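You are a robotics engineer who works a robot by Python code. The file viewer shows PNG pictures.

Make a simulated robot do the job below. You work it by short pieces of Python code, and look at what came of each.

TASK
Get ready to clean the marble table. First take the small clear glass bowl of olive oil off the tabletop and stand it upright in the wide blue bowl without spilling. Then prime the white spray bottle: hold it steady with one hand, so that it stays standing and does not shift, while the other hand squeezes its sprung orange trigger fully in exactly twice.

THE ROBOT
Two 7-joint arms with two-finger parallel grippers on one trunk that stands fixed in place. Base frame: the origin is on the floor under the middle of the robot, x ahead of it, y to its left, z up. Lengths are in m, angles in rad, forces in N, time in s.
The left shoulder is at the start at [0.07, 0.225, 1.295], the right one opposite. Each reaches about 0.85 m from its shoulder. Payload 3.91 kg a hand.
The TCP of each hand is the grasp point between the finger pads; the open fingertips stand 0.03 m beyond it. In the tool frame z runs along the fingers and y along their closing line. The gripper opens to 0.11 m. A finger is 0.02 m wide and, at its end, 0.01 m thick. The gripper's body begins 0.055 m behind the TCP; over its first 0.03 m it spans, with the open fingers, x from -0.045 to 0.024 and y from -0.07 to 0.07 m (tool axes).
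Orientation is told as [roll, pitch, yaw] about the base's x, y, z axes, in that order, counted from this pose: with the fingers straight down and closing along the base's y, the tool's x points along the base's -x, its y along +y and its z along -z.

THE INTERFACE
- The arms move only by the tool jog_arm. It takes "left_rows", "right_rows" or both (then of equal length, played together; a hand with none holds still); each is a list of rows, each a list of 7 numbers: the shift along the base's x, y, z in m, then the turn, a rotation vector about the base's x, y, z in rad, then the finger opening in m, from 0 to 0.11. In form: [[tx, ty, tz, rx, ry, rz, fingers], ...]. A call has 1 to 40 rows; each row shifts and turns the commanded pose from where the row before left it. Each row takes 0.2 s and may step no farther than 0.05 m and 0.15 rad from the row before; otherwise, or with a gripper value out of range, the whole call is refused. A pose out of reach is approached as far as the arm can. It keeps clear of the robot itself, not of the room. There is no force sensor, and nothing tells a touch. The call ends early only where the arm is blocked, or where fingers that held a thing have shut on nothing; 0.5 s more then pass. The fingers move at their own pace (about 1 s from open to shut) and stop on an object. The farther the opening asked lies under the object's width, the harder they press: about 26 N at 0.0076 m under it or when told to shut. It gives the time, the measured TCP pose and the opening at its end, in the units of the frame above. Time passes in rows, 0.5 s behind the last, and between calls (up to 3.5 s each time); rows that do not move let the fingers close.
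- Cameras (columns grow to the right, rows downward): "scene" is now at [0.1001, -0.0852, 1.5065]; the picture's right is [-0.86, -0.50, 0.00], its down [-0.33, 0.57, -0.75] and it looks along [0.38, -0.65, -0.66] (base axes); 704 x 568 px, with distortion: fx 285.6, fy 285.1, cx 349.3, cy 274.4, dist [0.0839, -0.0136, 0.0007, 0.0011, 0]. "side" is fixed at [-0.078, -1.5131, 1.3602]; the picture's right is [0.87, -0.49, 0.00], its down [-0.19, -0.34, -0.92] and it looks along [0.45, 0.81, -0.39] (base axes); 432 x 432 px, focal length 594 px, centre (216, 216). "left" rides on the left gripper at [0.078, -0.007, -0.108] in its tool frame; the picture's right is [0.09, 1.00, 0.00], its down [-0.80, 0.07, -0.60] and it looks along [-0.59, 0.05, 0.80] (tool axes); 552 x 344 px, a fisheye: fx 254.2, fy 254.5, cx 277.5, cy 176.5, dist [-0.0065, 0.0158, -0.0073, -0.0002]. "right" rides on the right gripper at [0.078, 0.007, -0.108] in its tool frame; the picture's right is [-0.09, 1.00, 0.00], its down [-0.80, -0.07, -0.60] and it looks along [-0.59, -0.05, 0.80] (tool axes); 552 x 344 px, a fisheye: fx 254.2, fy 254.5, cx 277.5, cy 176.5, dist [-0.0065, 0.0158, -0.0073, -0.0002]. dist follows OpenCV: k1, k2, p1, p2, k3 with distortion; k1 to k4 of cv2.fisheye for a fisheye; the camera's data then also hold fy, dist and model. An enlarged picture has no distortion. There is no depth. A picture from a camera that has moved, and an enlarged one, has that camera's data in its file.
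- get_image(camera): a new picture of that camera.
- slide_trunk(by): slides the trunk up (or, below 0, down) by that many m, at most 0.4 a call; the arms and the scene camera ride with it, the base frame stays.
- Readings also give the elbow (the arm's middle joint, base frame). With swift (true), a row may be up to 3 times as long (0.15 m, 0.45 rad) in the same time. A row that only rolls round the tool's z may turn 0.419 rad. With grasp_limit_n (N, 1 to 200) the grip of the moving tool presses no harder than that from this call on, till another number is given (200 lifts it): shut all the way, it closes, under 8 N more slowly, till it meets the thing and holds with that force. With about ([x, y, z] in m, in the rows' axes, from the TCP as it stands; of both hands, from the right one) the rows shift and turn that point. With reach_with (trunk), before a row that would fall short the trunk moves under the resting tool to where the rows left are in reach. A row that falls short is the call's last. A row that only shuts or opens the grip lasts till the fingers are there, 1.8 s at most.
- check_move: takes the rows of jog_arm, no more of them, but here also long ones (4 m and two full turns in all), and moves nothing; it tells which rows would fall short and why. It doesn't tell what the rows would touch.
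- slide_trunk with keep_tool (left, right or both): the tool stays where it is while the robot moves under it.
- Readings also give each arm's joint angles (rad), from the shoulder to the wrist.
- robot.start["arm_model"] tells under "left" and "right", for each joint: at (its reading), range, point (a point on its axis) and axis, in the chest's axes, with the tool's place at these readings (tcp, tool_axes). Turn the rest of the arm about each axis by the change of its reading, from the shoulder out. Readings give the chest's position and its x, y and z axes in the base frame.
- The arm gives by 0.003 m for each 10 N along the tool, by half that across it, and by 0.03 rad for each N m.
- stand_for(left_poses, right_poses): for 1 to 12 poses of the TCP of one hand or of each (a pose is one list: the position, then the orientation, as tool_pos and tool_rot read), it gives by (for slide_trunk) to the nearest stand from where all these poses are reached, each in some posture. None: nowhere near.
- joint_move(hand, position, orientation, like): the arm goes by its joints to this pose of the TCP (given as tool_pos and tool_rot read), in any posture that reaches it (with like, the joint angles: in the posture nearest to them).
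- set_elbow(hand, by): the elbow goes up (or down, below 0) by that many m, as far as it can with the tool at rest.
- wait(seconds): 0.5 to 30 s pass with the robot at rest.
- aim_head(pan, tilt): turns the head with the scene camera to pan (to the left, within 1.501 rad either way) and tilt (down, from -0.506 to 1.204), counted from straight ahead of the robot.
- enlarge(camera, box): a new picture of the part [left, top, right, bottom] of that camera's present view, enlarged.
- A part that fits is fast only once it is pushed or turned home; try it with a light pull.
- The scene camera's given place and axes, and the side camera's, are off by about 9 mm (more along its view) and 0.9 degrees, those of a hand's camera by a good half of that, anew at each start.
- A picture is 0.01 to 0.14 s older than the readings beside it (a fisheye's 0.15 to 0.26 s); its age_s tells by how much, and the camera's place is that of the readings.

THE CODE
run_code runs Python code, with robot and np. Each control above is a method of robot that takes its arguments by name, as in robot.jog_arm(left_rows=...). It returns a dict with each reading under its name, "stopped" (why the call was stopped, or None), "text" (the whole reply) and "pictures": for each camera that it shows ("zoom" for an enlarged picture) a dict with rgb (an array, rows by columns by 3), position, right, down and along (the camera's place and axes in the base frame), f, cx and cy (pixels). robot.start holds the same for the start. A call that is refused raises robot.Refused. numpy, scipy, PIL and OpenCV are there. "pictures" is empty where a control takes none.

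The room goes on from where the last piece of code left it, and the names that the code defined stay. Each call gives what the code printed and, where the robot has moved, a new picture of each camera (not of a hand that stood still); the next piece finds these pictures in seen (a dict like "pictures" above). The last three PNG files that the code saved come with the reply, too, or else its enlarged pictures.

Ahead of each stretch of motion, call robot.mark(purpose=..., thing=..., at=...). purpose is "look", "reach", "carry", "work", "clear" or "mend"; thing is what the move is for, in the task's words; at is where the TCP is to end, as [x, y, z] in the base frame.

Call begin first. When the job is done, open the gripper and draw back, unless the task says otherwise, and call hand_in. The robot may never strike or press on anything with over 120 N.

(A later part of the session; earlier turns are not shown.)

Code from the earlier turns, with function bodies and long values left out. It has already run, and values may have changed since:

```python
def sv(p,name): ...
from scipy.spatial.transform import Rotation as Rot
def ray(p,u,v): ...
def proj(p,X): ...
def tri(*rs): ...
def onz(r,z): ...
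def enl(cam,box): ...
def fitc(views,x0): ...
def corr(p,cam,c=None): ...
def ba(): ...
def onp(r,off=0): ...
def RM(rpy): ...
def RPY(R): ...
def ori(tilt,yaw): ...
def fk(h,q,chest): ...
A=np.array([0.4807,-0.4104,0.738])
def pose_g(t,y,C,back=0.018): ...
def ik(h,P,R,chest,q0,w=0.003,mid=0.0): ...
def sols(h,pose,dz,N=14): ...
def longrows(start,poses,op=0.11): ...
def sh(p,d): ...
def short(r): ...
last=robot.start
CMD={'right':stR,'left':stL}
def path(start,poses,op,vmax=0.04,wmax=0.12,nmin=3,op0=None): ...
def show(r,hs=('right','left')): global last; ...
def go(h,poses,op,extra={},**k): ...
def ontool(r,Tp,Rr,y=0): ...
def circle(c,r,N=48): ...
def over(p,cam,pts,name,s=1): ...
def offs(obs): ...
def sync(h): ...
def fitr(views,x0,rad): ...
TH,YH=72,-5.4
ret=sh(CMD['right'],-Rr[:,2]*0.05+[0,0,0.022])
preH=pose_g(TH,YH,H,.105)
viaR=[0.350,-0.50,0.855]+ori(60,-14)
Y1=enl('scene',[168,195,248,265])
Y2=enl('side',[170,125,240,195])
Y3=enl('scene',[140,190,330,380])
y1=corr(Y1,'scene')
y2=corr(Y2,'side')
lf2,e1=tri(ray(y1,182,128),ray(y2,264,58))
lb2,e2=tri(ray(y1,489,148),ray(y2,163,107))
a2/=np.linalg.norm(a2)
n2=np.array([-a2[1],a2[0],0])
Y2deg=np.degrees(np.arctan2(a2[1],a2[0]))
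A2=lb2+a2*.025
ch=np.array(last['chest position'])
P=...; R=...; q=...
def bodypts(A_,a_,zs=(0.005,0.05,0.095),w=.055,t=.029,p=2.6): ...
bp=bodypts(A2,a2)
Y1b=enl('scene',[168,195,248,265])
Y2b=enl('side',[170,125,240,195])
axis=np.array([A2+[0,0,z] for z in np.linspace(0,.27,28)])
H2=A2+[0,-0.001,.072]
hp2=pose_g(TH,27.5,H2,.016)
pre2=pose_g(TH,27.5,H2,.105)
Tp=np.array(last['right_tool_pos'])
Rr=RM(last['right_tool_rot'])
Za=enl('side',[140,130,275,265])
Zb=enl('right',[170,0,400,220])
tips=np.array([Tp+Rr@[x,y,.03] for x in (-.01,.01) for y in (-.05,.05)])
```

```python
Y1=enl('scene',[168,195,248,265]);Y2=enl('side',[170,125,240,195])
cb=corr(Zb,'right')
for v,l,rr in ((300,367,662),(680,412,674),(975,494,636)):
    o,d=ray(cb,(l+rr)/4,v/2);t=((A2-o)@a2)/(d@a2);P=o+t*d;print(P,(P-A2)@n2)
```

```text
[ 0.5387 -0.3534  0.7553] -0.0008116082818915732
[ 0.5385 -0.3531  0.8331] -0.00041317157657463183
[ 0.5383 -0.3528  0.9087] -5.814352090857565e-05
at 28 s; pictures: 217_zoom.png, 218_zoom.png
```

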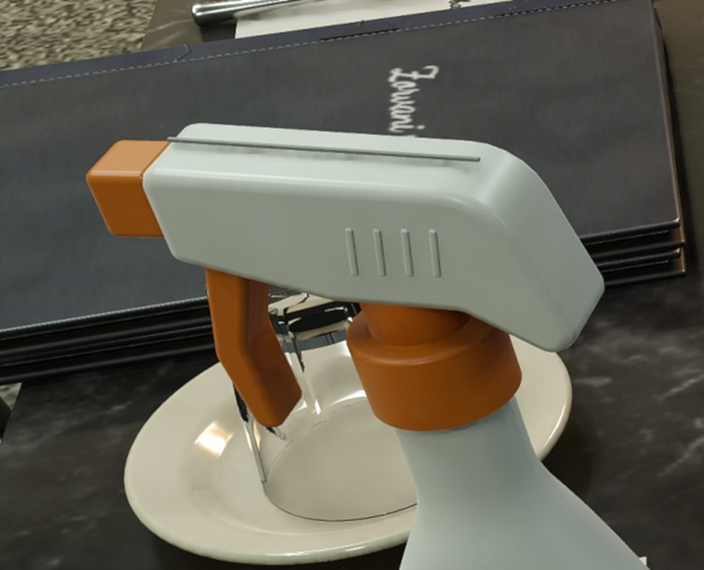

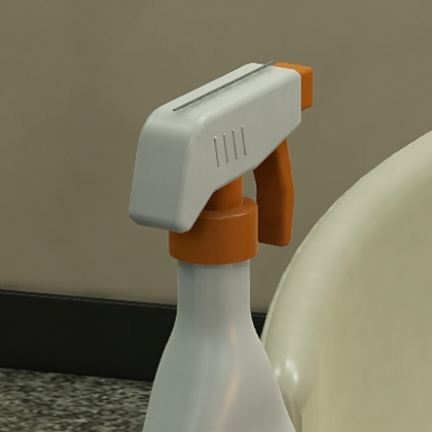

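```python
y1=corr(Y1,'scene');y2=corr(Y2,'side')
lf2,e1=tri(ray(y1,169,139),ray(y2,275,61));lb2,e2=tri(ray(y1,479,159),ray(y2,174,110));print(lf2,lb2,e1,e2,np.linalg.norm(lf2-lb2))
a3=lf2-lb2;a3[2]=0;a3/=np.linalg.norm(a3);Y3deg=np.degrees(np.arctan2(a3[1],a3[0]));A3=lb2+a3*.025;A3[2]=.738
print(A3,Y3deg,(A3-A2)@a2,(A3-A2)@n2)
sync('right')
H2=A2+a2*((A3-A2)@a2-0.002)+n2*(-0.0005)+[0,0,.076]
hp2=pose_g(TH,28,H2,.017)
robot.mark(purpose='mend',thing='white spray bottle',at=[float(x) for x in hp2[:3]])
r=go('right',[hp2],0.075,vmax=0.012,op0=0.10);print(hp2[:3])
Za=enl('side',[140,170,275,305]);Zb=enl('right',[170,0,400,220]);Zc=enl('scene',[200,240,330,350])
```

```text
[ 0.5795 -0.3326  1.0114] [ 0.5203 -0.3636  1.0081] [6.676294773956887e-05, 6.676294773969972e-05] [0.00041404209211688144, 0.0004140420921167738] 0.06688708564816785
[ 0.5424 -0.352   0.738 ] 27.679794021121673 0.004024350145832102 -0.001254329796790107
stopped: None clock 30.2 chest [0.0031, -0.0015, 1.0657]
right [0.5262, -0.3599, 0.8191] [0.004, -1.255, 0.485] 0.0752 [0.99, 1.642, -1.6, 1.934, 0.234, 0.178, 1.33] [0.0697, -0.5258, 1.0687]
[np.float64(0.5260470739679725), np.float64(-0.3598233853283651), np.float64(0.8192532889043741)]
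at 30 s; pictures: scene, right, side, 221_zoom.png, 222_zoom.png, 223_zoom.png
```

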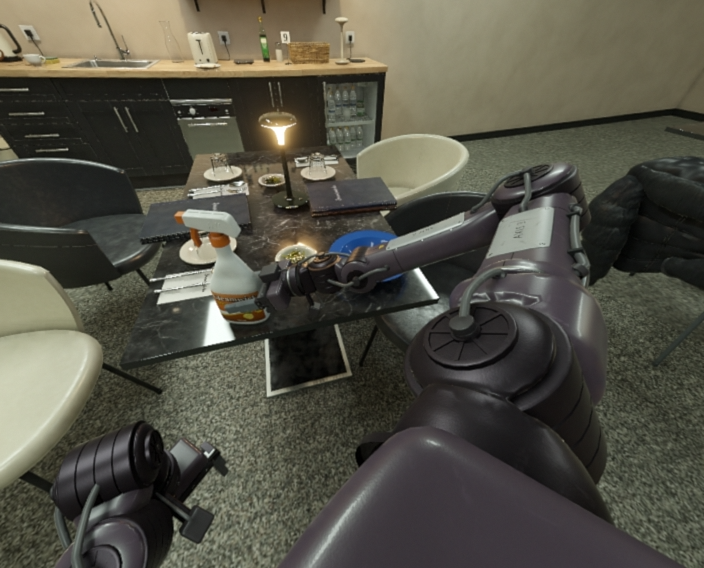

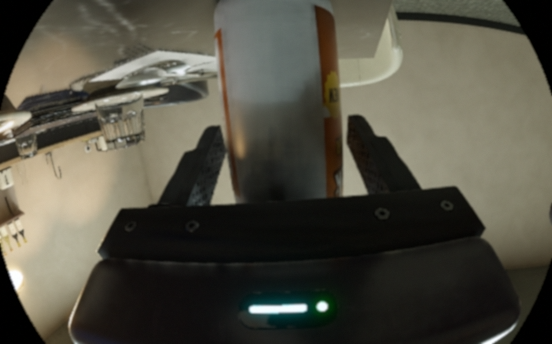

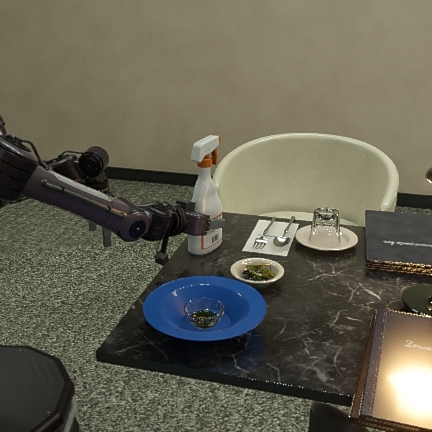

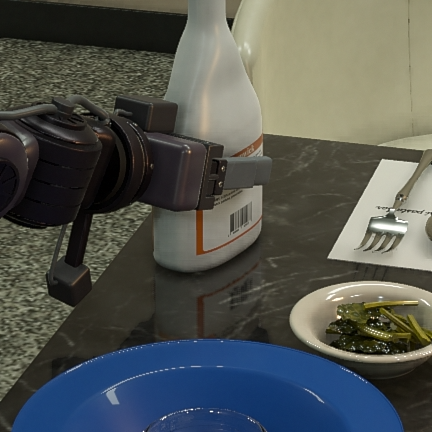

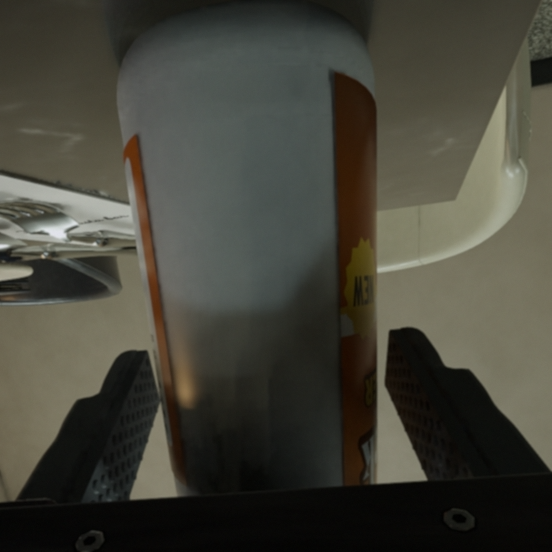

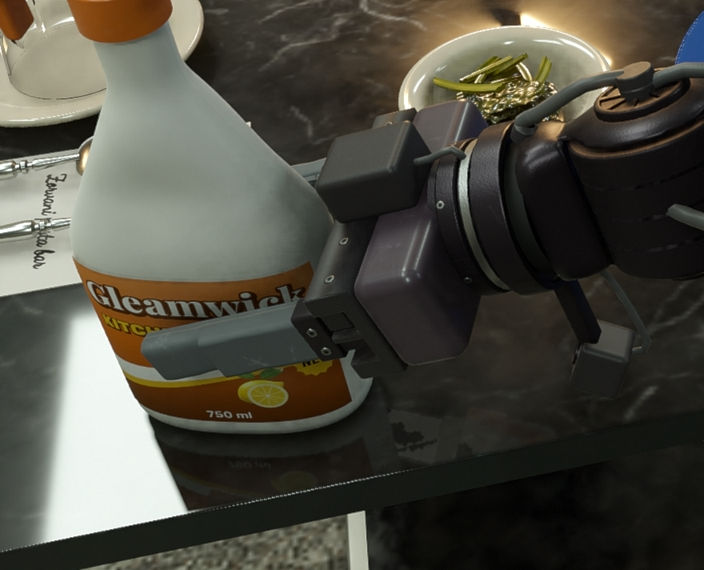

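```python
r=robot.jog_arm(right_rows=[[0,0,0,0,0,0,0.04]],grasp_limit_n=30);show(r,('right',))
Y1=enl('scene',[168,195,248,265]);Y2=enl('side',[170,125,240,195])
```

```text
stopped: None clock 31.0 chest [0.003, -0.0015, 1.0657]
right [0.5266, -0.3598, 0.8191] [0.007, -1.256, 0.481] 0.0566 [0.99, 1.641, -1.6, 1.932, 0.232, 0.18, 1.33] [0.0697, -0.5258, 1.0687]
at 31 s; pictures: scene, right, side, 226_zoom.png, 227_zoom.png
```

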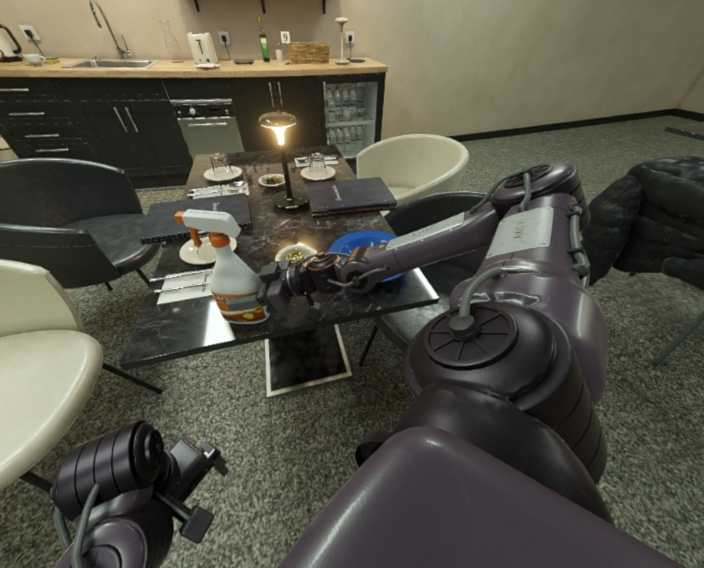

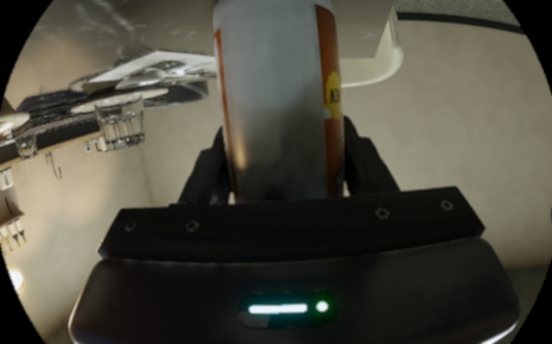

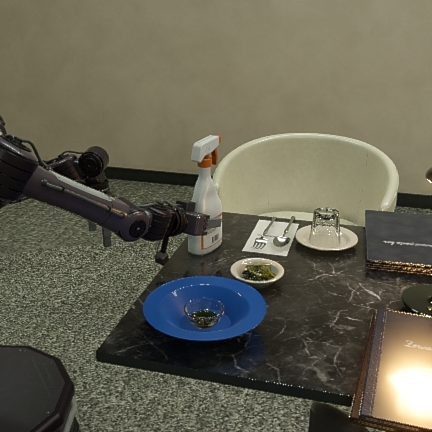

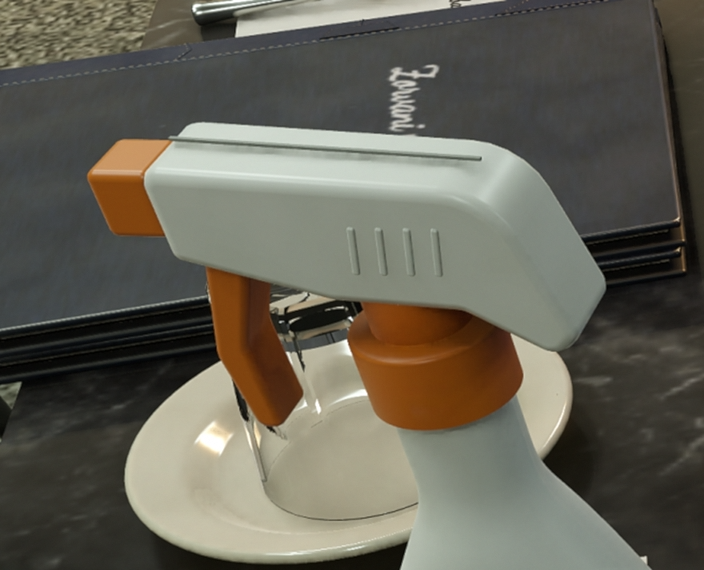

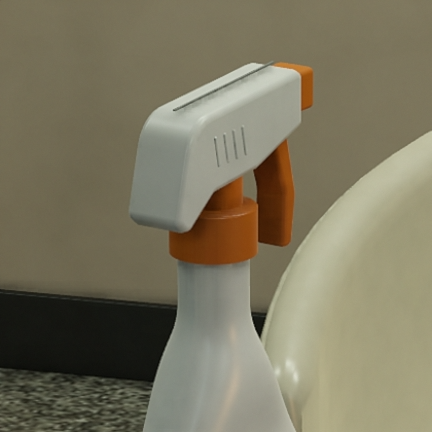

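```python
c0=CMD['right'];dy=-5.0-Y3deg
def carry(f,h):
    Rz=Rot.from_euler('z',dy*f,degrees=True).as_matrix()
    return list(A3+(A-A3)*f+Rz@(np.array(c0[:3])+[0.001,0,0]-A3)-[0.001,0,0]+[0,0,h])+ori(TH,28+dy*f)
robot.mark(purpose='mend',thing='white spray bottle',at=[float(x) for x in carry(1,0)[:3]])
r=go('right',[carry(0.04,.009),carry(.5,.012),carry(.97,.008),carry(1,0)],0.04,vmax=0.005,wmax=0.045)
Y1=enl('scene',[230,190,300,250]);Y2=enl('side',[160,135,240,215]);Za=enl('side',[140,140,275,275])
```

```text
stopped: None clock 35.7 chest [0.0032, -0.0018, 1.0658]
right [0.4619, -0.4081, 0.8192] [-0.004, -1.253, -0.08] 0.0561 [0.894, 1.782, -1.751, 2.232, 0.604, -0.443, 1.309] [0.0346, -0.523, 1.0904]
at 36 s; pictures: scene, right, side, 231_zoom.png, 232_zoom.png, 233_zoom.png
```

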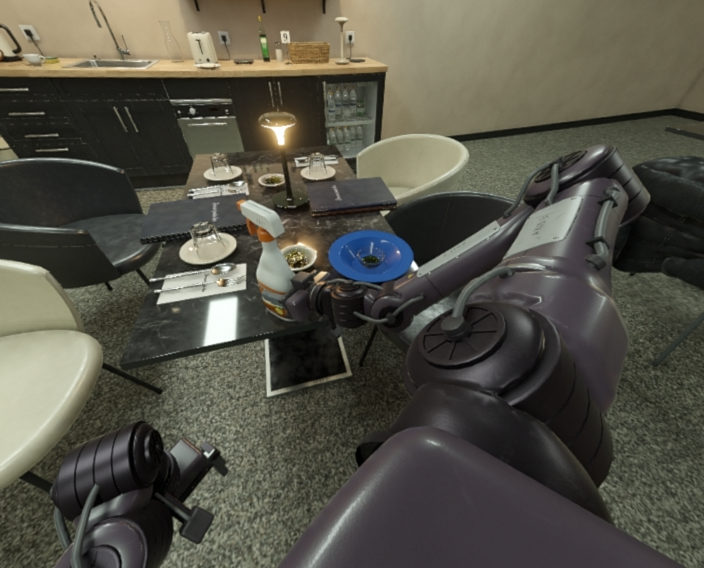

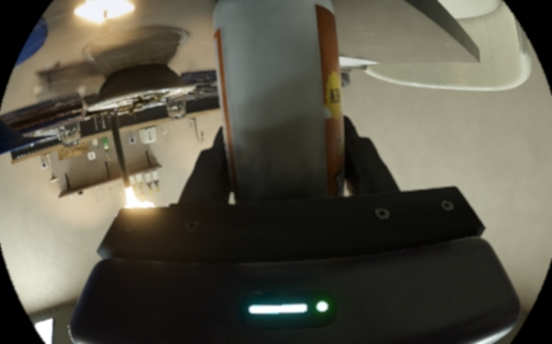

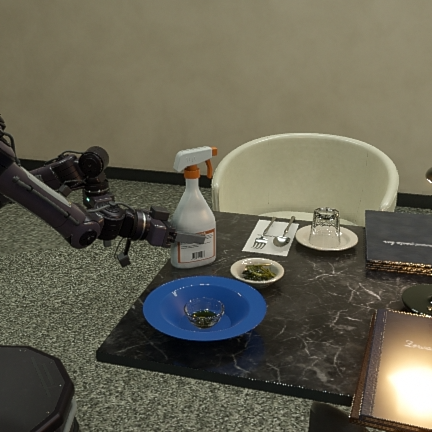

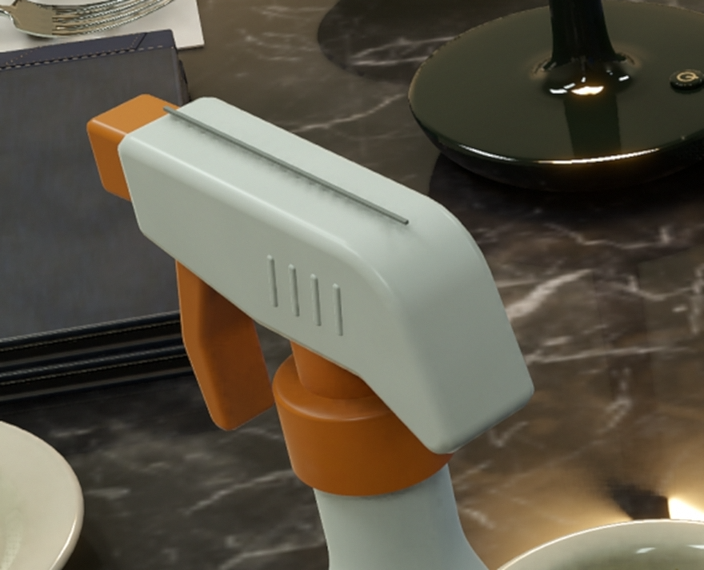

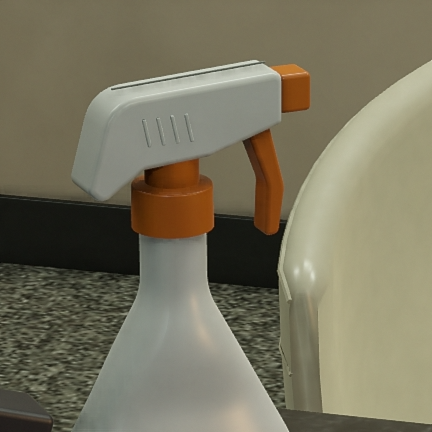

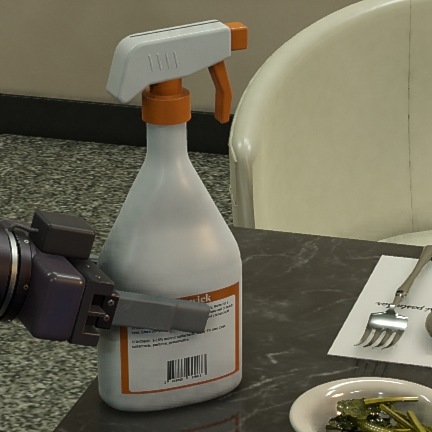

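```python
y1=corr(Y1,'scene');y2=corr(Y2,'side');REF_side=Y2;REF_scene=Y1;REF_body=Za
lf4,e1=tri(ray(y1,165,109),ray(y2,261,63));lb4,e2=tri(ray(y1,407,222),ray(y2,111,89));print(lf4,lb4,e1,e2)
a4=lf4-lb4;a4[2]=0;a4/=np.linalg.norm(a4);n4=np.array([-a4[1],a4[0],0]);A4=lb4+a4*.025;A4[2]=.738;print(A4,np.degrees(np.arctan2(a4[1],a4[0])))
TS,YS=86,-89
C=A4+a4*.015+[0,0,.208]
preS=pose_g(TS,YS,C,.09);viaL=[0.52,-0.08,0.88]+ori(80,-25)
rows_L=path(CMD['left'],[viaL,preS],0.09,op0=0.11,vmax=0.035,wmax=0.12)
print(len(rows_L),short(robot.check_move(left_rows=rows_L+longrows(preS,[pose_g(TS,YS,C,.012)],0.09))))
P=np.array(CMD['left'][:3]);R=RM(CMD['left'][3:])
for i,row in enumerate(rows_L):
    P=P+row[:3];R=Rot.from_rotvec(row[3:6]).as_matrix()@R
    if i%3==0: print(np.round(P,3),'cam',np.round(P+R@[.1,0,-.12],3))
```

```text
[ 0.5202 -0.4119  1.0115] [ 0.455  -0.4073  1.0083] [0.0009484488197662793, 0.0009484488197661947] [0.0004867419179008978, 0.00048674191790080935]
[ 0.4799 -0.4091  0.738 ] -3.999192482263556
29 OK
[ 0.375 -0.057  0.719] cam [ 0.271 -0.057  0.835]
[ 0.416 -0.058  0.753] cam [ 0.277 -0.055  0.823]
[ 0.458 -0.061  0.789] cam [ 0.303 -0.047  0.802]
[ 0.49  -0.065  0.823] cam [ 0.34  -0.039  0.788]
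[ 0.512 -0.071  0.852] cam [ 0.376 -0.031  0.787]
[ 0.52  -0.079  0.878] cam [ 0.396 -0.023  0.801]
[ 0.52  -0.105  0.901] cam [ 0.409 -0.029  0.82 ]
[ 0.517 -0.161  0.921] cam [ 0.432 -0.061  0.837]
[ 0.509 -0.239  0.939] cam [ 0.462 -0.119  0.85 ]
[ 0.495 -0.314  0.951] cam [ 0.489 -0.187  0.86 ]
at 36 s; pictures: scene, side
```

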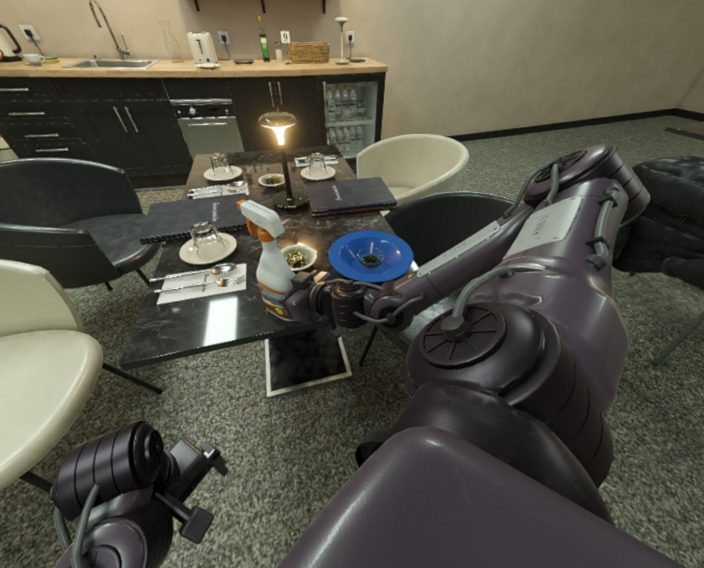

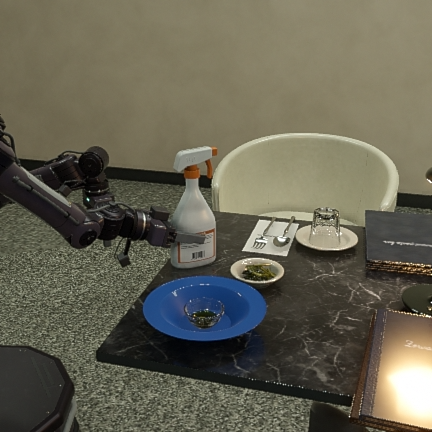

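```python
robot.mark(purpose='reach',thing='orange trigger of the white spray bottle',at=[float(x) for x in pose_g(TS,YS,C,.015)[:3]])
rows_R=[[0,0,-0.001 if i==0 else 0,0,0,0,0.04] for i in range(len(rows_L))]
r=robot.jog_arm(left_rows=rows_L,right_rows=rows_R);show(r);CMD['left']=preS;CMD['right']=sh(CMD['right'],[0,0,-.001])
Tp=np.array(last['left_tool_pos']);Rl=RM(last['left_tool_rot']);print(np.round(preS,4),Rl)
Y1=enl('scene',[170,180,310,290]);Y2=enl('side',[150,120,250,220]);Y3=enl('left',[160,20,400,230])
tips=np.array([Tp+Rl@[x,y,.03] for x in (-.01,.01) for y in (-.045,.045)])
col=np.r_[circle(A4+[0,0,.2087],.0166,24),circle(A4+[0,0,.2274],.0166,24)]
over(Y1,'scene',np.r_[tips,col],'o1.png');over(Y2,'side',np.r_[tips,col],'o2.png',2);over(Y3,'left',np.r_[tips,col],'o3.png',2)
```

```text
stopped: None clock 42.9 chest [0.0041, -0.0021, 1.0651]
right [0.4621, -0.4084, 0.8187] [0.004, -1.257, -0.089] 0.0561 [0.892, 1.787, -1.752, 2.236, 0.611, -0.442, 1.309] [0.0314, -0.5226, 1.0881]
left [0.4938, -0.3195, 0.951] [-0.062, -1.5, -1.494] 0.0891 [1.628, -0.051, -2.0, 1.258, 0.372, 0.232, 1.747] [0.368, 0.1935, 1.076]
[ 0.4933 -0.3203  0.9523  0.     -1.501  -1.5533] [[-0.0054  0.9999  0.0146]
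 [ 0.0705  0.015  -0.9974]
 [-0.9975 -0.0044 -0.0706]]
at 43 s; pictures: scene, left, side, o1.png, o2.png, o3.png
```

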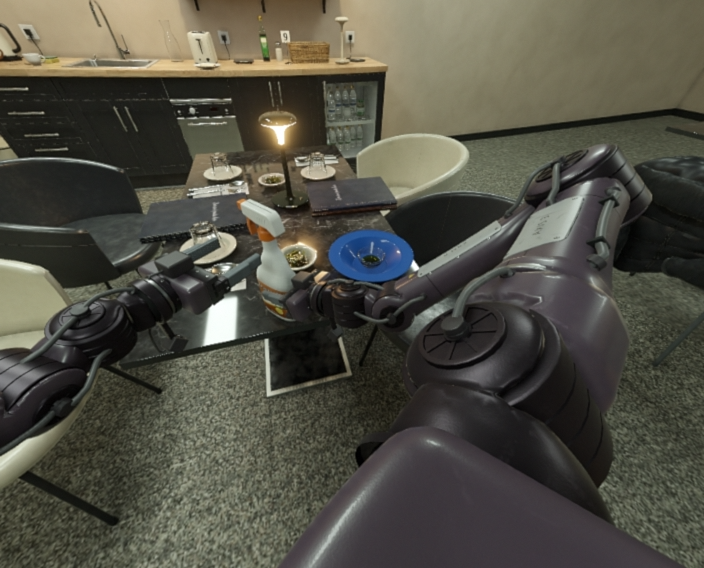

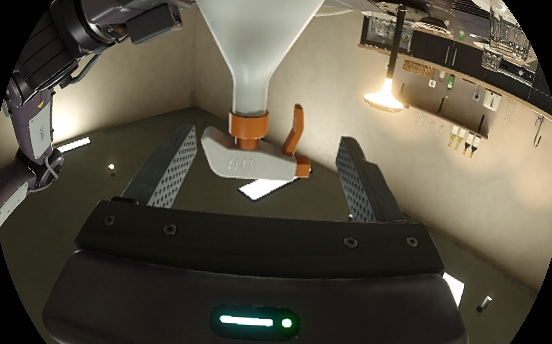

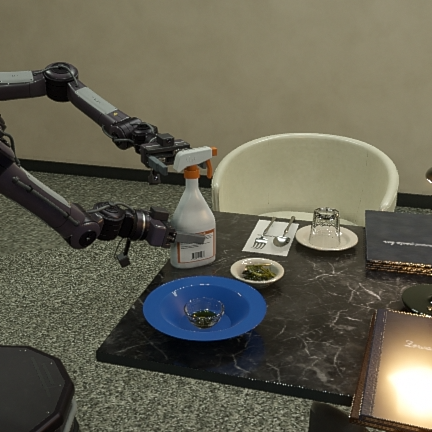

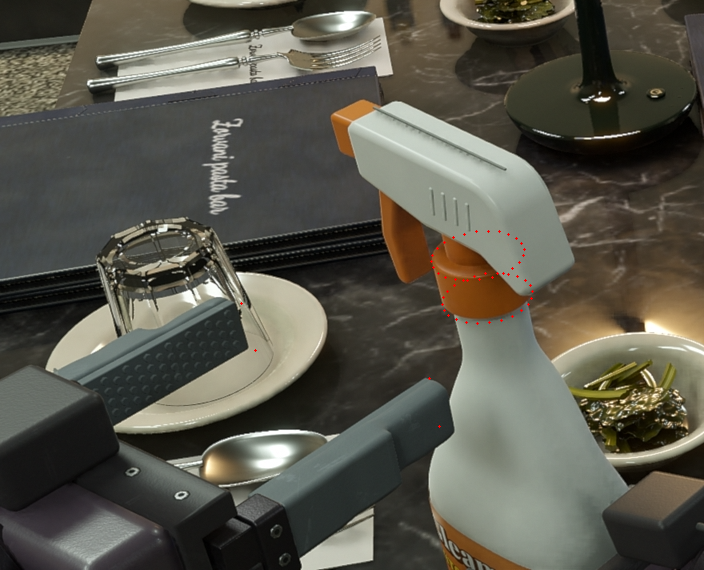

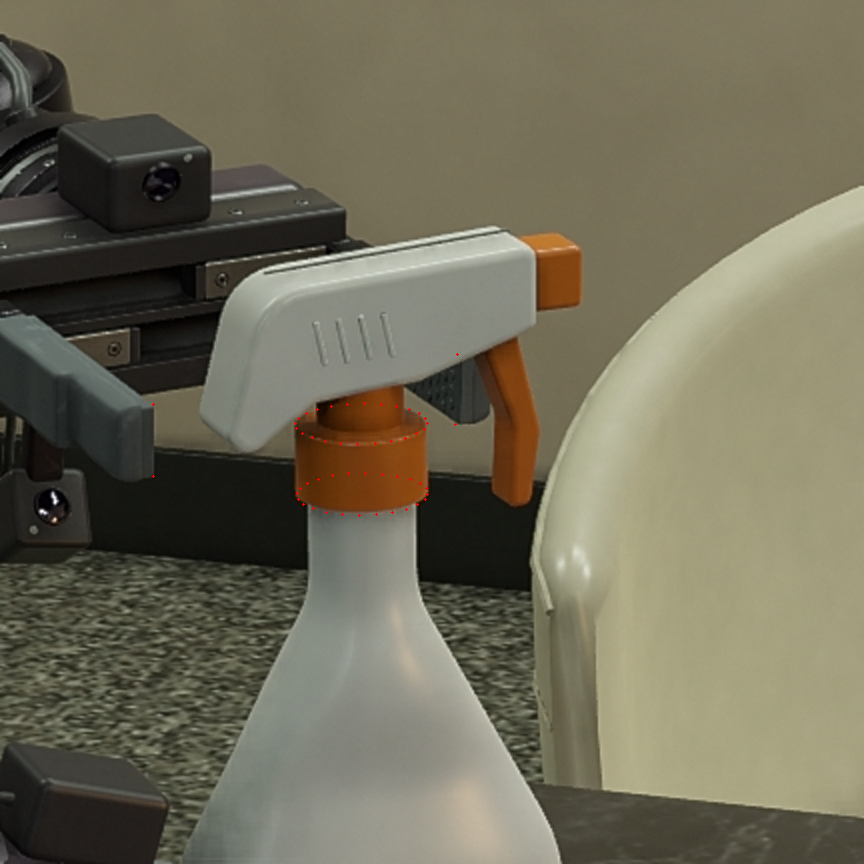

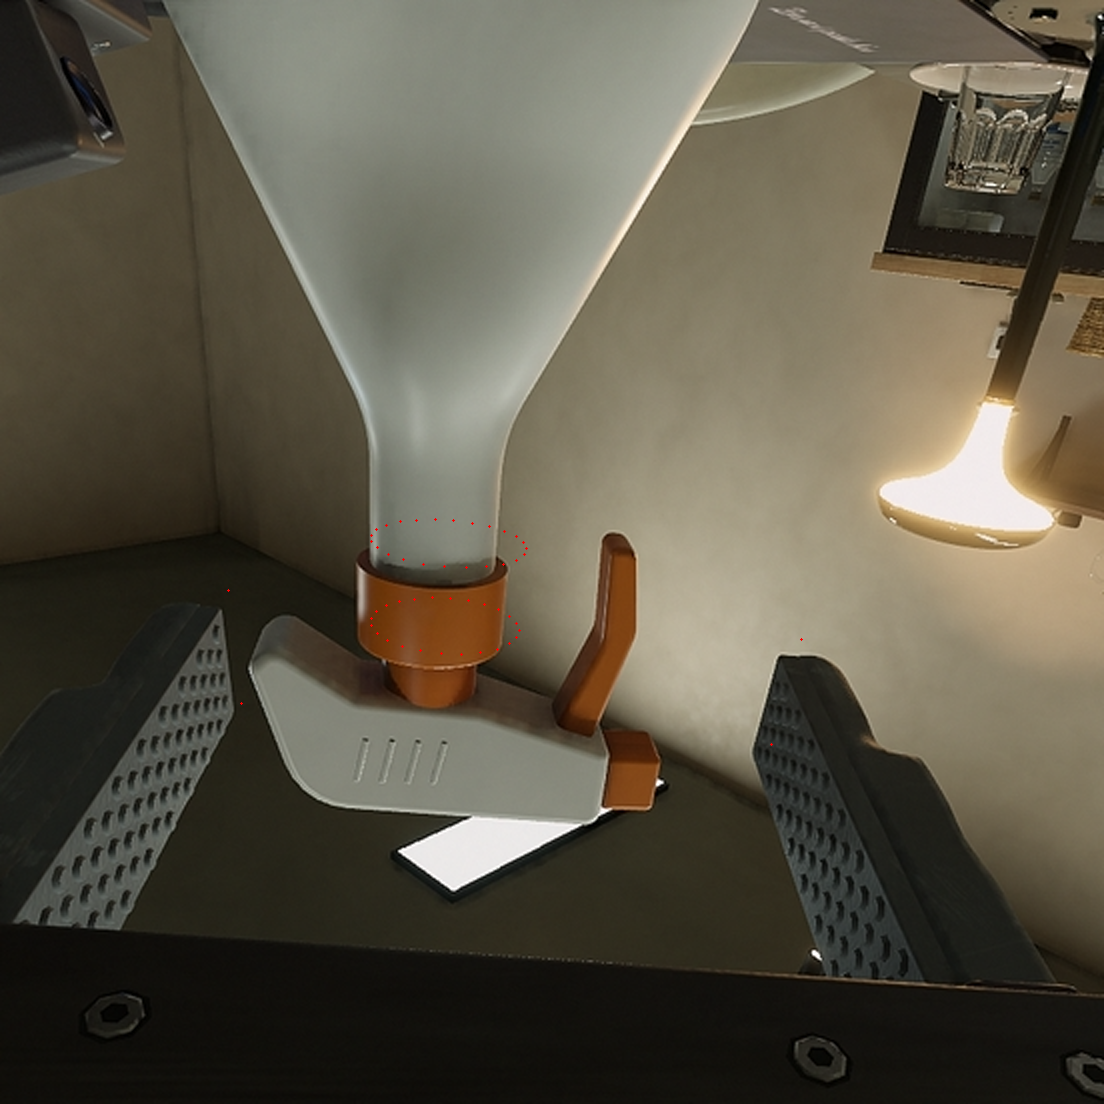

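```python
sync('left')
C=A4+a4*.0155+[0,0,.207]
sq=pose_g(TS,YS,C,.014)
robot.mark(purpose='reach',thing='orange trigger of the white spray bottle',at=[float(x) for x in sq[:3]])
r=go('left',[sq],0.076,vmax=0.012,op0=0.09);print(np.round(sq,4))
Y1=enl('scene',[215,190,305,265]);Y2=enl('side',[160,135,240,215]);Y3=enl('left',[180,70,370,220])
```

```text
stopped: None clock 45.0 chest [0.0041, -0.0024, 1.0652]
left [0.4929, -0.3961, 0.9454] [-0.08, -1.503, -1.478] 0.0762 [1.536, -0.318, -1.969, 0.911, 0.326, 0.297, 1.768] [0.347, 0.1133, 1.0468]
[ 0.4951 -0.3962  0.946   0.     -1.501  -1.5533]
at 45 s; pictures: scene, left, side, 244_zoom.png, 245_zoom.png, 246_zoom.png
```

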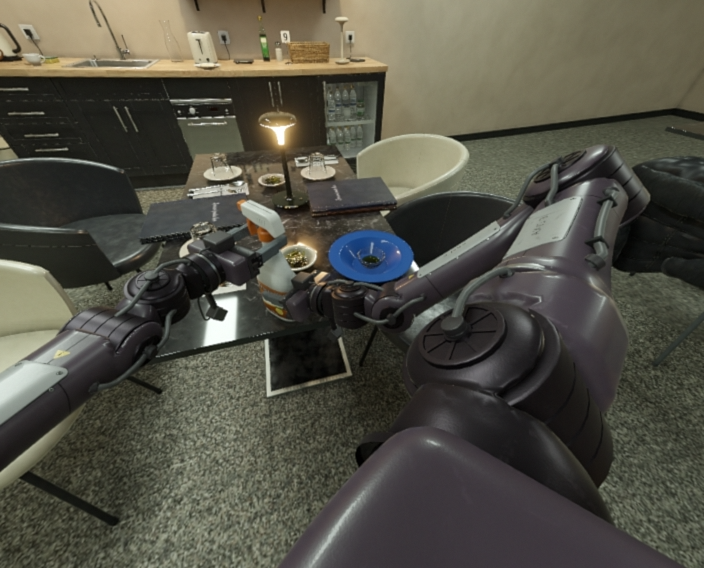

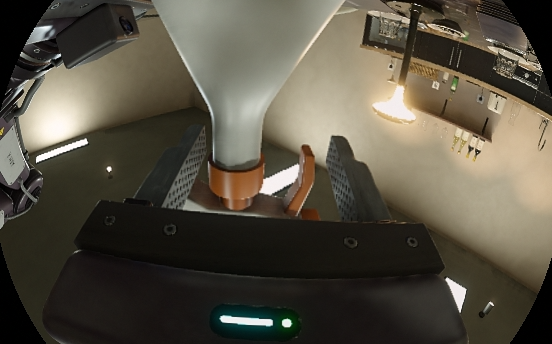

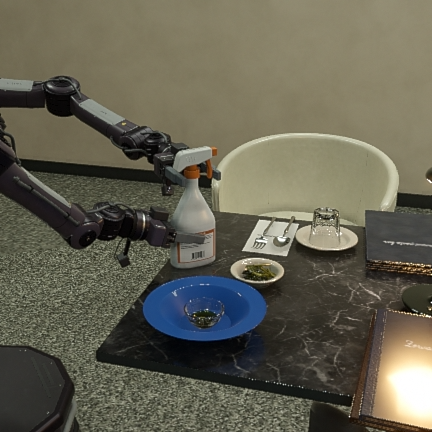

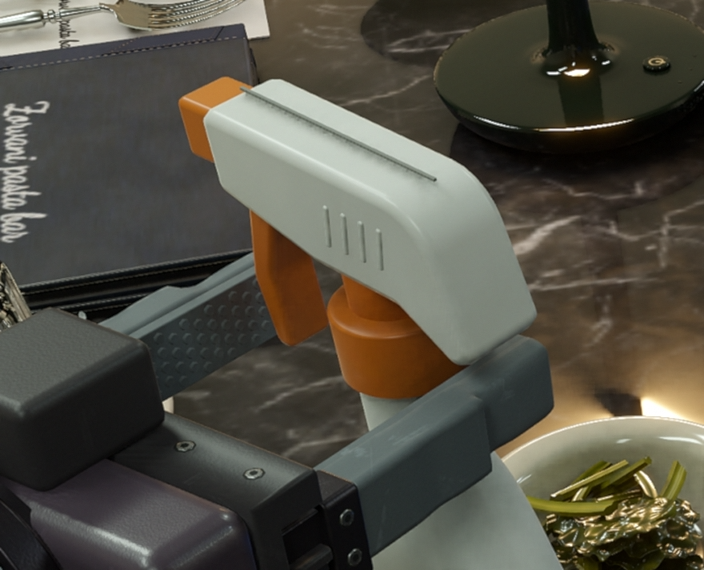

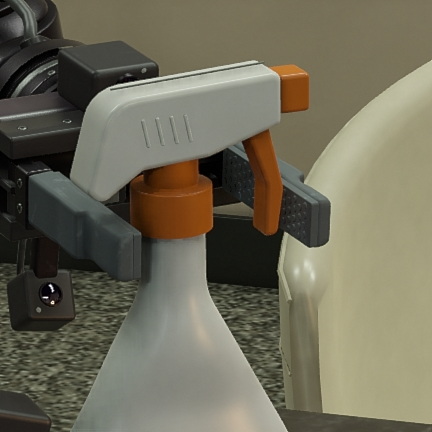

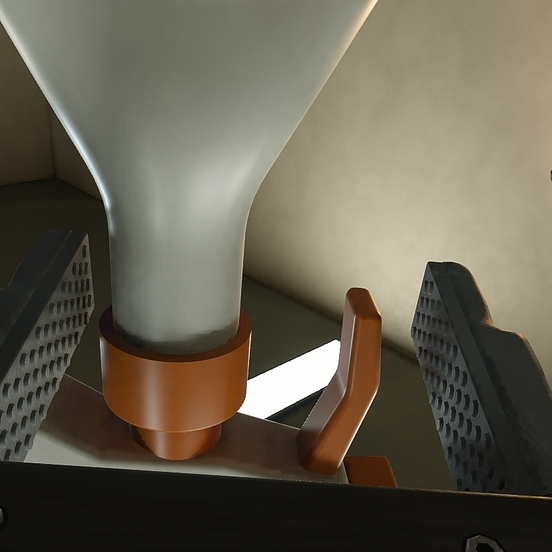

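```python
Tp=np.array(last['left_tool_pos']);Rl=RM(last['left_tool_rot'])
y2=corr(Y2,'side');y1=corr(Y1,'scene');y3=corr(Y3,'left');REST_left=Y3;REST_side=Y2
dl,e=offs([(Y2,'side',Tp+Rl@[0,-.0381,.03],(141.5,255)),(Y2,'side',Tp+Rl@[0,.0381,.03],(310.5,224)),(Y1,'scene',Tp+Rl@[-.01,-.0381,.03],(520,334))]);print(dl,e)
Ttrue=Tp+dl
cc=Rl.T@(A4+[0,0,.215]-Ttrue);print('collar centre in tool',cc,'back gap',cc[1]-.0166+.0381)
def tz(p,u,v,z,T_):
    o,d=ray(p,u,v);o=Rl.T@(o-T_);d=Rl.T@d;return o+d*(z-o[2])/d[2]
print('tips by hand cam',tz(y3,88,233,.03,Tp),tz(y3,427,263,.03,Tp),tz(y3,95,303,.03,Tp),tz(y3,410,330,.03,Tp))
print('collar',tz(y3,99,328,cc[2],Tp),tz(y3,251,333,cc[2],Tp),'trigger',tz(y3,381,318,cc[2]+.009,Tp),tz(y3,379,385,cc[2]+.009,Tp))
```

```text
[ 0.0023 -0.0004  0.0006] [0.0005508714796137246, 0.0009874175471775994, 0.0005357319852599361]
collar centre in tool [-0.0078 -0.0156  0.0119] back gap 0.0059468402555720515
tips by hand cam [ 0.0068 -0.0388  0.03  ] [0.0063 0.0371 0.03  ] [-0.011  -0.0387  0.03  ] [-0.0119  0.037   0.03  ]
collar [-0.0059 -0.0333  0.0119] [-0.0043 -0.0015  0.0119] trigger [-0.0036  0.0272  0.0209] [-0.0224  0.0301  0.0209]
at 45 s; pictures: none, as the robot has not moved
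```

```python
yt=RM(CMD['left'][3:])[:,1]
SH=0.0
def sqz(steps):
    global SH
    rows=[[float(x) for x in np.r_[yt*d,0,0,0,o]] for d,o in steps]
    c=robot.check_move(left_rows=rows)
    if 'every row' not in c['text']: print('NOT RUN',c['text']);return
    r=robot.jog_arm(left_rows=rows);SH+=sum(d for d,o in steps);CMD['left']=sh(CMD['left'],yt*sum(d for d,o in steps));show(r);print('shift',SH)
def look():
    global Y2,Y3
    Y2=enl('side',[160,135,240,215]);Y3=enl('left',[180,70,370,220])
robot.mark(purpose='work',thing='orange trigger of the white spray bottle',at=[float(x) for x in np.array(CMD['left'][:3])-yt*.008])
sqz([(-0.0005,0.069),(-0.0005,0.062),(-0.0006,0.0585),(-0.001,0.055),(-0.0015,0.0515),(-0.0013,0.0515)])
look()
```

```text
stopped: None clock 47.1 chest [0.004, -0.0024, 1.0652]
right [0.4621, -0.4084, 0.8186] [0.006, -1.259, -0.091] 0.0561 [0.89, 1.78, -1.758, 2.232, 0.625, -0.442, 1.302] [0.0339, -0.5203, 1.0913]
left [0.4872, -0.3958, 0.9456] [-0.084, -1.504, -1.473] 0.0543 [1.539, -0.307, -1.965, 0.942, 0.323, 0.274, 1.761] [0.3505, 0.1169, 1.0503]
shift -0.0054
at 47 s; pictures: scene, left, side, 250_zoom.png, 251_zoom.png
```

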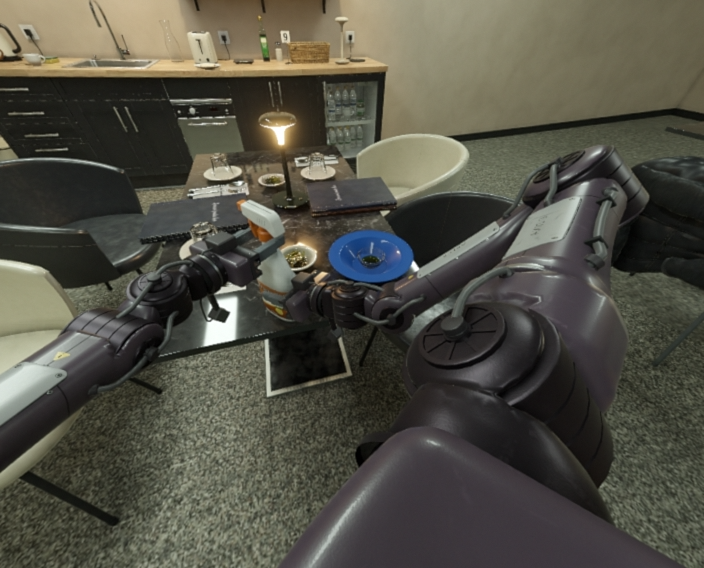

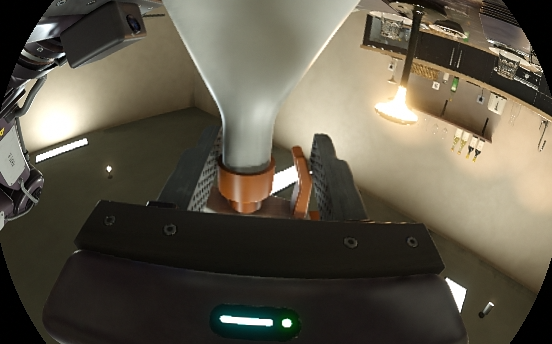

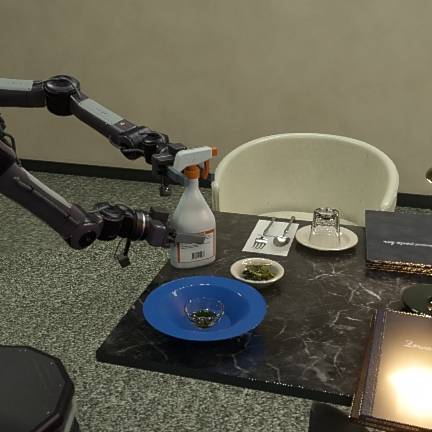

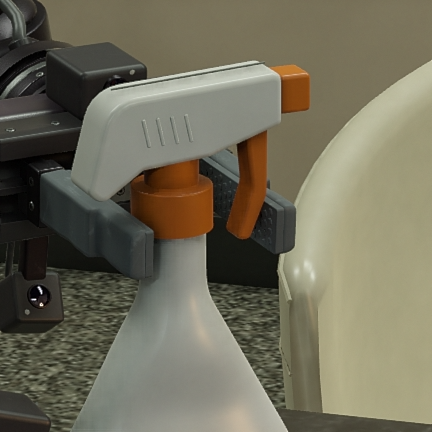

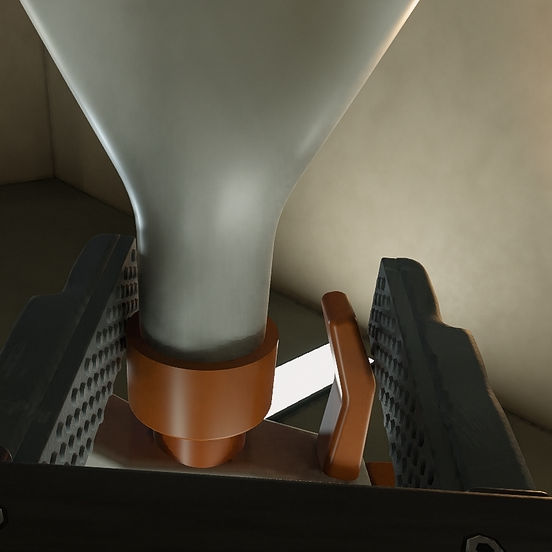

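```python
sqz([(-0.0004,0.048),(-0.001,0.0445),(-0.001,0.0445)])
look()
```

```text
stopped: None clock 49.1 chest [0.0044, -0.0027, 1.0652]
right [0.4617, -0.4085, 0.8188] [0.014, -1.261, -0.098] 0.0561 [0.888, 1.782, -1.758, 2.234, 0.627, -0.438, 1.304] [0.0324, -0.5232, 1.0913]
left [0.4853, -0.3956, 0.9465] [-0.071, -1.499, -1.482] 0.0512 [1.546, -0.302, -1.963, 0.962, 0.314, 0.262, 1.758] [0.353, 0.1178, 1.0517]
shift -0.0078000000000000005
at 49 s; pictures: scene, left, side, 255_zoom.png, 256_zoom.png
```

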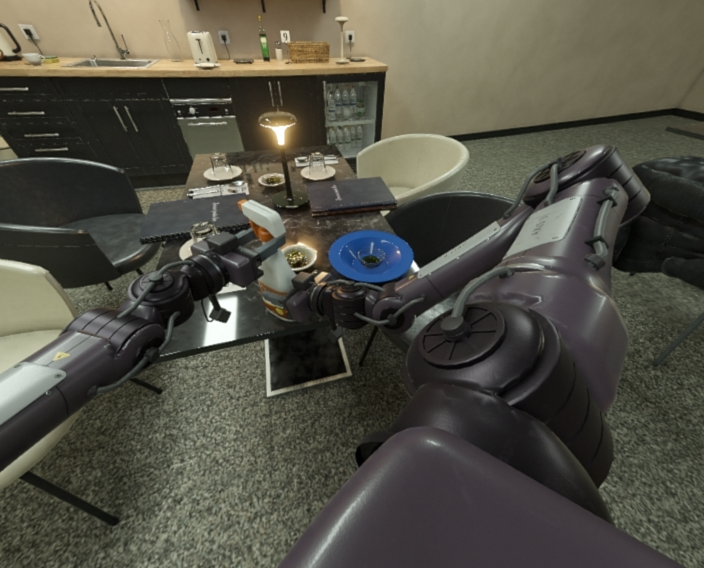

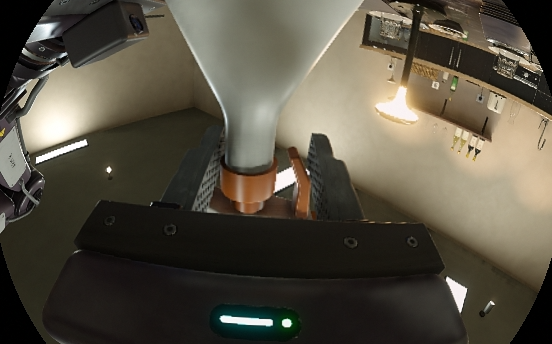

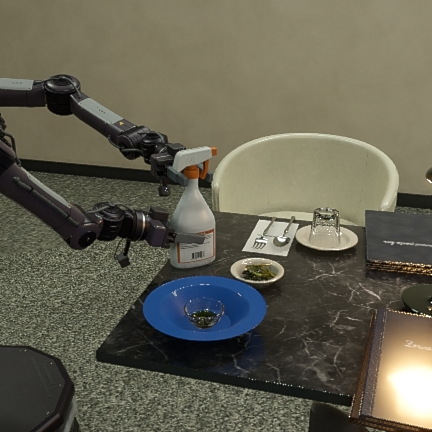

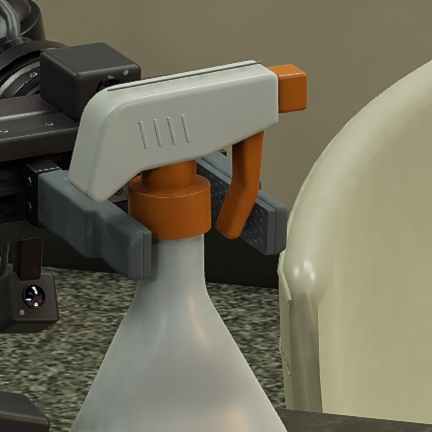

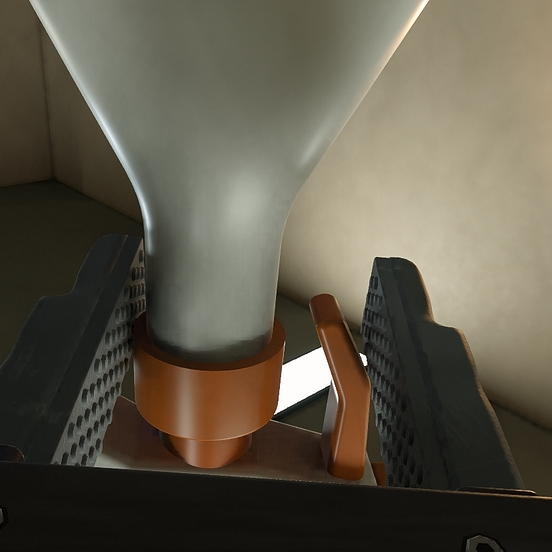

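```python
A_left=Y3;A_side=Y2
sqz([(0.0005,0.036),(0,0.036)])
look()
def omask(p):
    im=p['rgb'].astype(float);return (im[...,0]>1.5*im[...,1])&(im[...,0]>60)&(im[...,1]>1.3*im[...,2])
def trig(p):
    m=omask(p);ys,xs=np.nonzero(m[375:400,:295]);cx=xs.mean()
    ys,xs=np.nonzero(m[296:316,292:400]);return round(cx,1),round(xs.mean()+292,1),round(xs.mean()+292-cx,1)
print('collar, tip, distance px: rest',trig(REST_left),'23N',trig(A_left),'full',trig(Y3))
```

```text
stopped: None clock 49.7 chest [0.0048, -0.004, 1.0657]
right [0.4621, -0.4089, 0.8188] [0.009, -1.259, -0.093] 0.0561 [0.89, 1.784, -1.758, 2.234, 0.625, -0.44, 1.304] [0.0333, -0.5195, 1.0862]
left [0.4854, -0.3958, 0.9465] [-0.077, -1.498, -1.477] 0.0511 [1.546, -0.302, -1.962, 0.962, 0.314, 0.262, 1.758] [0.353, 0.1178, 1.0517]
shift -0.007300000000000001
collar, tip, distance px: rest (np.float64(178.0), np.float64(362.3), np.float64(184.3)) 23N (np.float64(211.4), np.float64(324.9), np.float64(113.5)) full (np.float64(211.4), np.float64(326.6), np.float64(115.2))
at 50 s; pictures: scene, side, 260_zoom.png, 261_zoom.png
```

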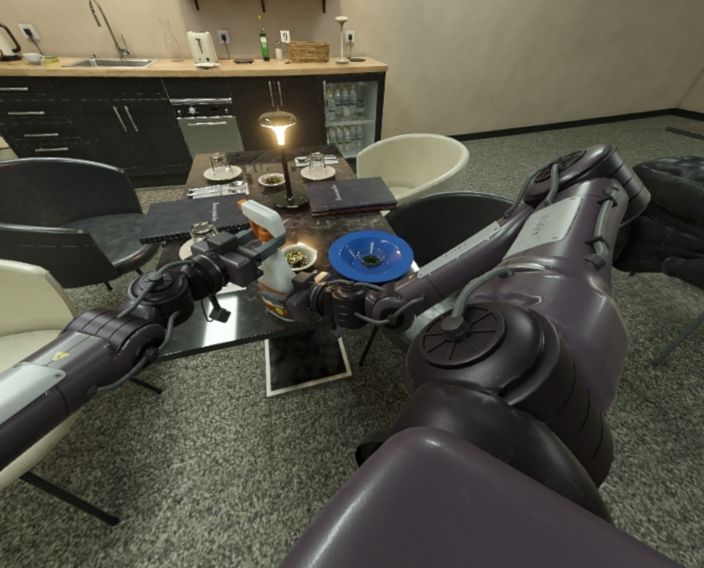

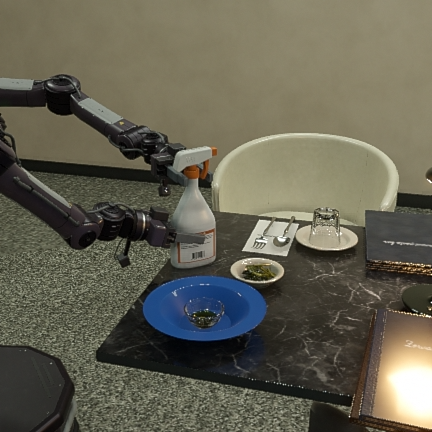

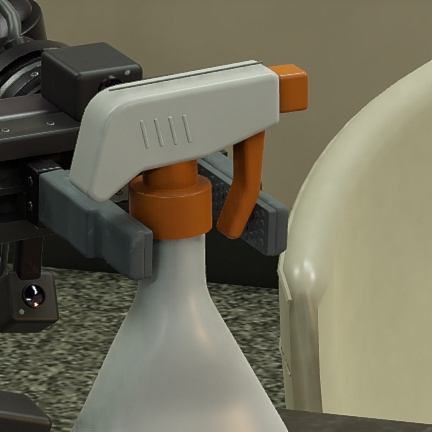

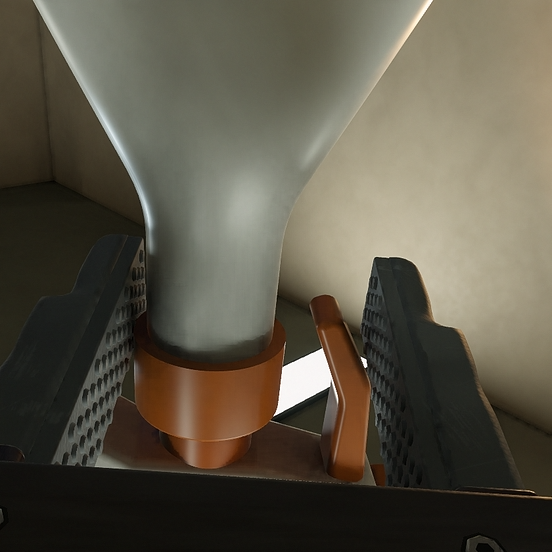

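```python
robot.mark(purpose='work',thing='orange trigger of the white spray bottle',at=[float(x) for x in np.array(CMD['left'][:3])+yt*.0058])
REL=[(0.0002,0.049),(0.0007,0.053),(0.0016,0.057),(0.0016,0.061),(0.0014,0.065),(0.0003,0.069)]
sqz(REL)
look();print(trig(REST_left),trig(Y3))
```

```text
stopped: None clock 51.9 chest [0.0044, -0.0035, 1.0657]
right [0.4626, -0.4087, 0.8186] [0.002, -1.257, -0.086] 0.0561 [0.89, 1.782, -1.754, 2.232, 0.616, -0.442, 1.306] [0.0352, -0.5234, 1.0893]
left [0.4928, -0.3975, 0.9455] [-0.015, -1.499, -1.539] 0.0695 [1.538, -0.311, -1.958, 0.927, 0.311, 0.284, 1.754] [0.348, 0.1158, 1.0506]
shift -0.0015000000000000005
(np.float64(178.0), np.float64(362.3), np.float64(184.3)) (np.float64(189.9), np.float64(376.2), np.float64(186.2))
at 52 s; pictures: scene, left, side, 265_zoom.png, 266_zoom.png
```

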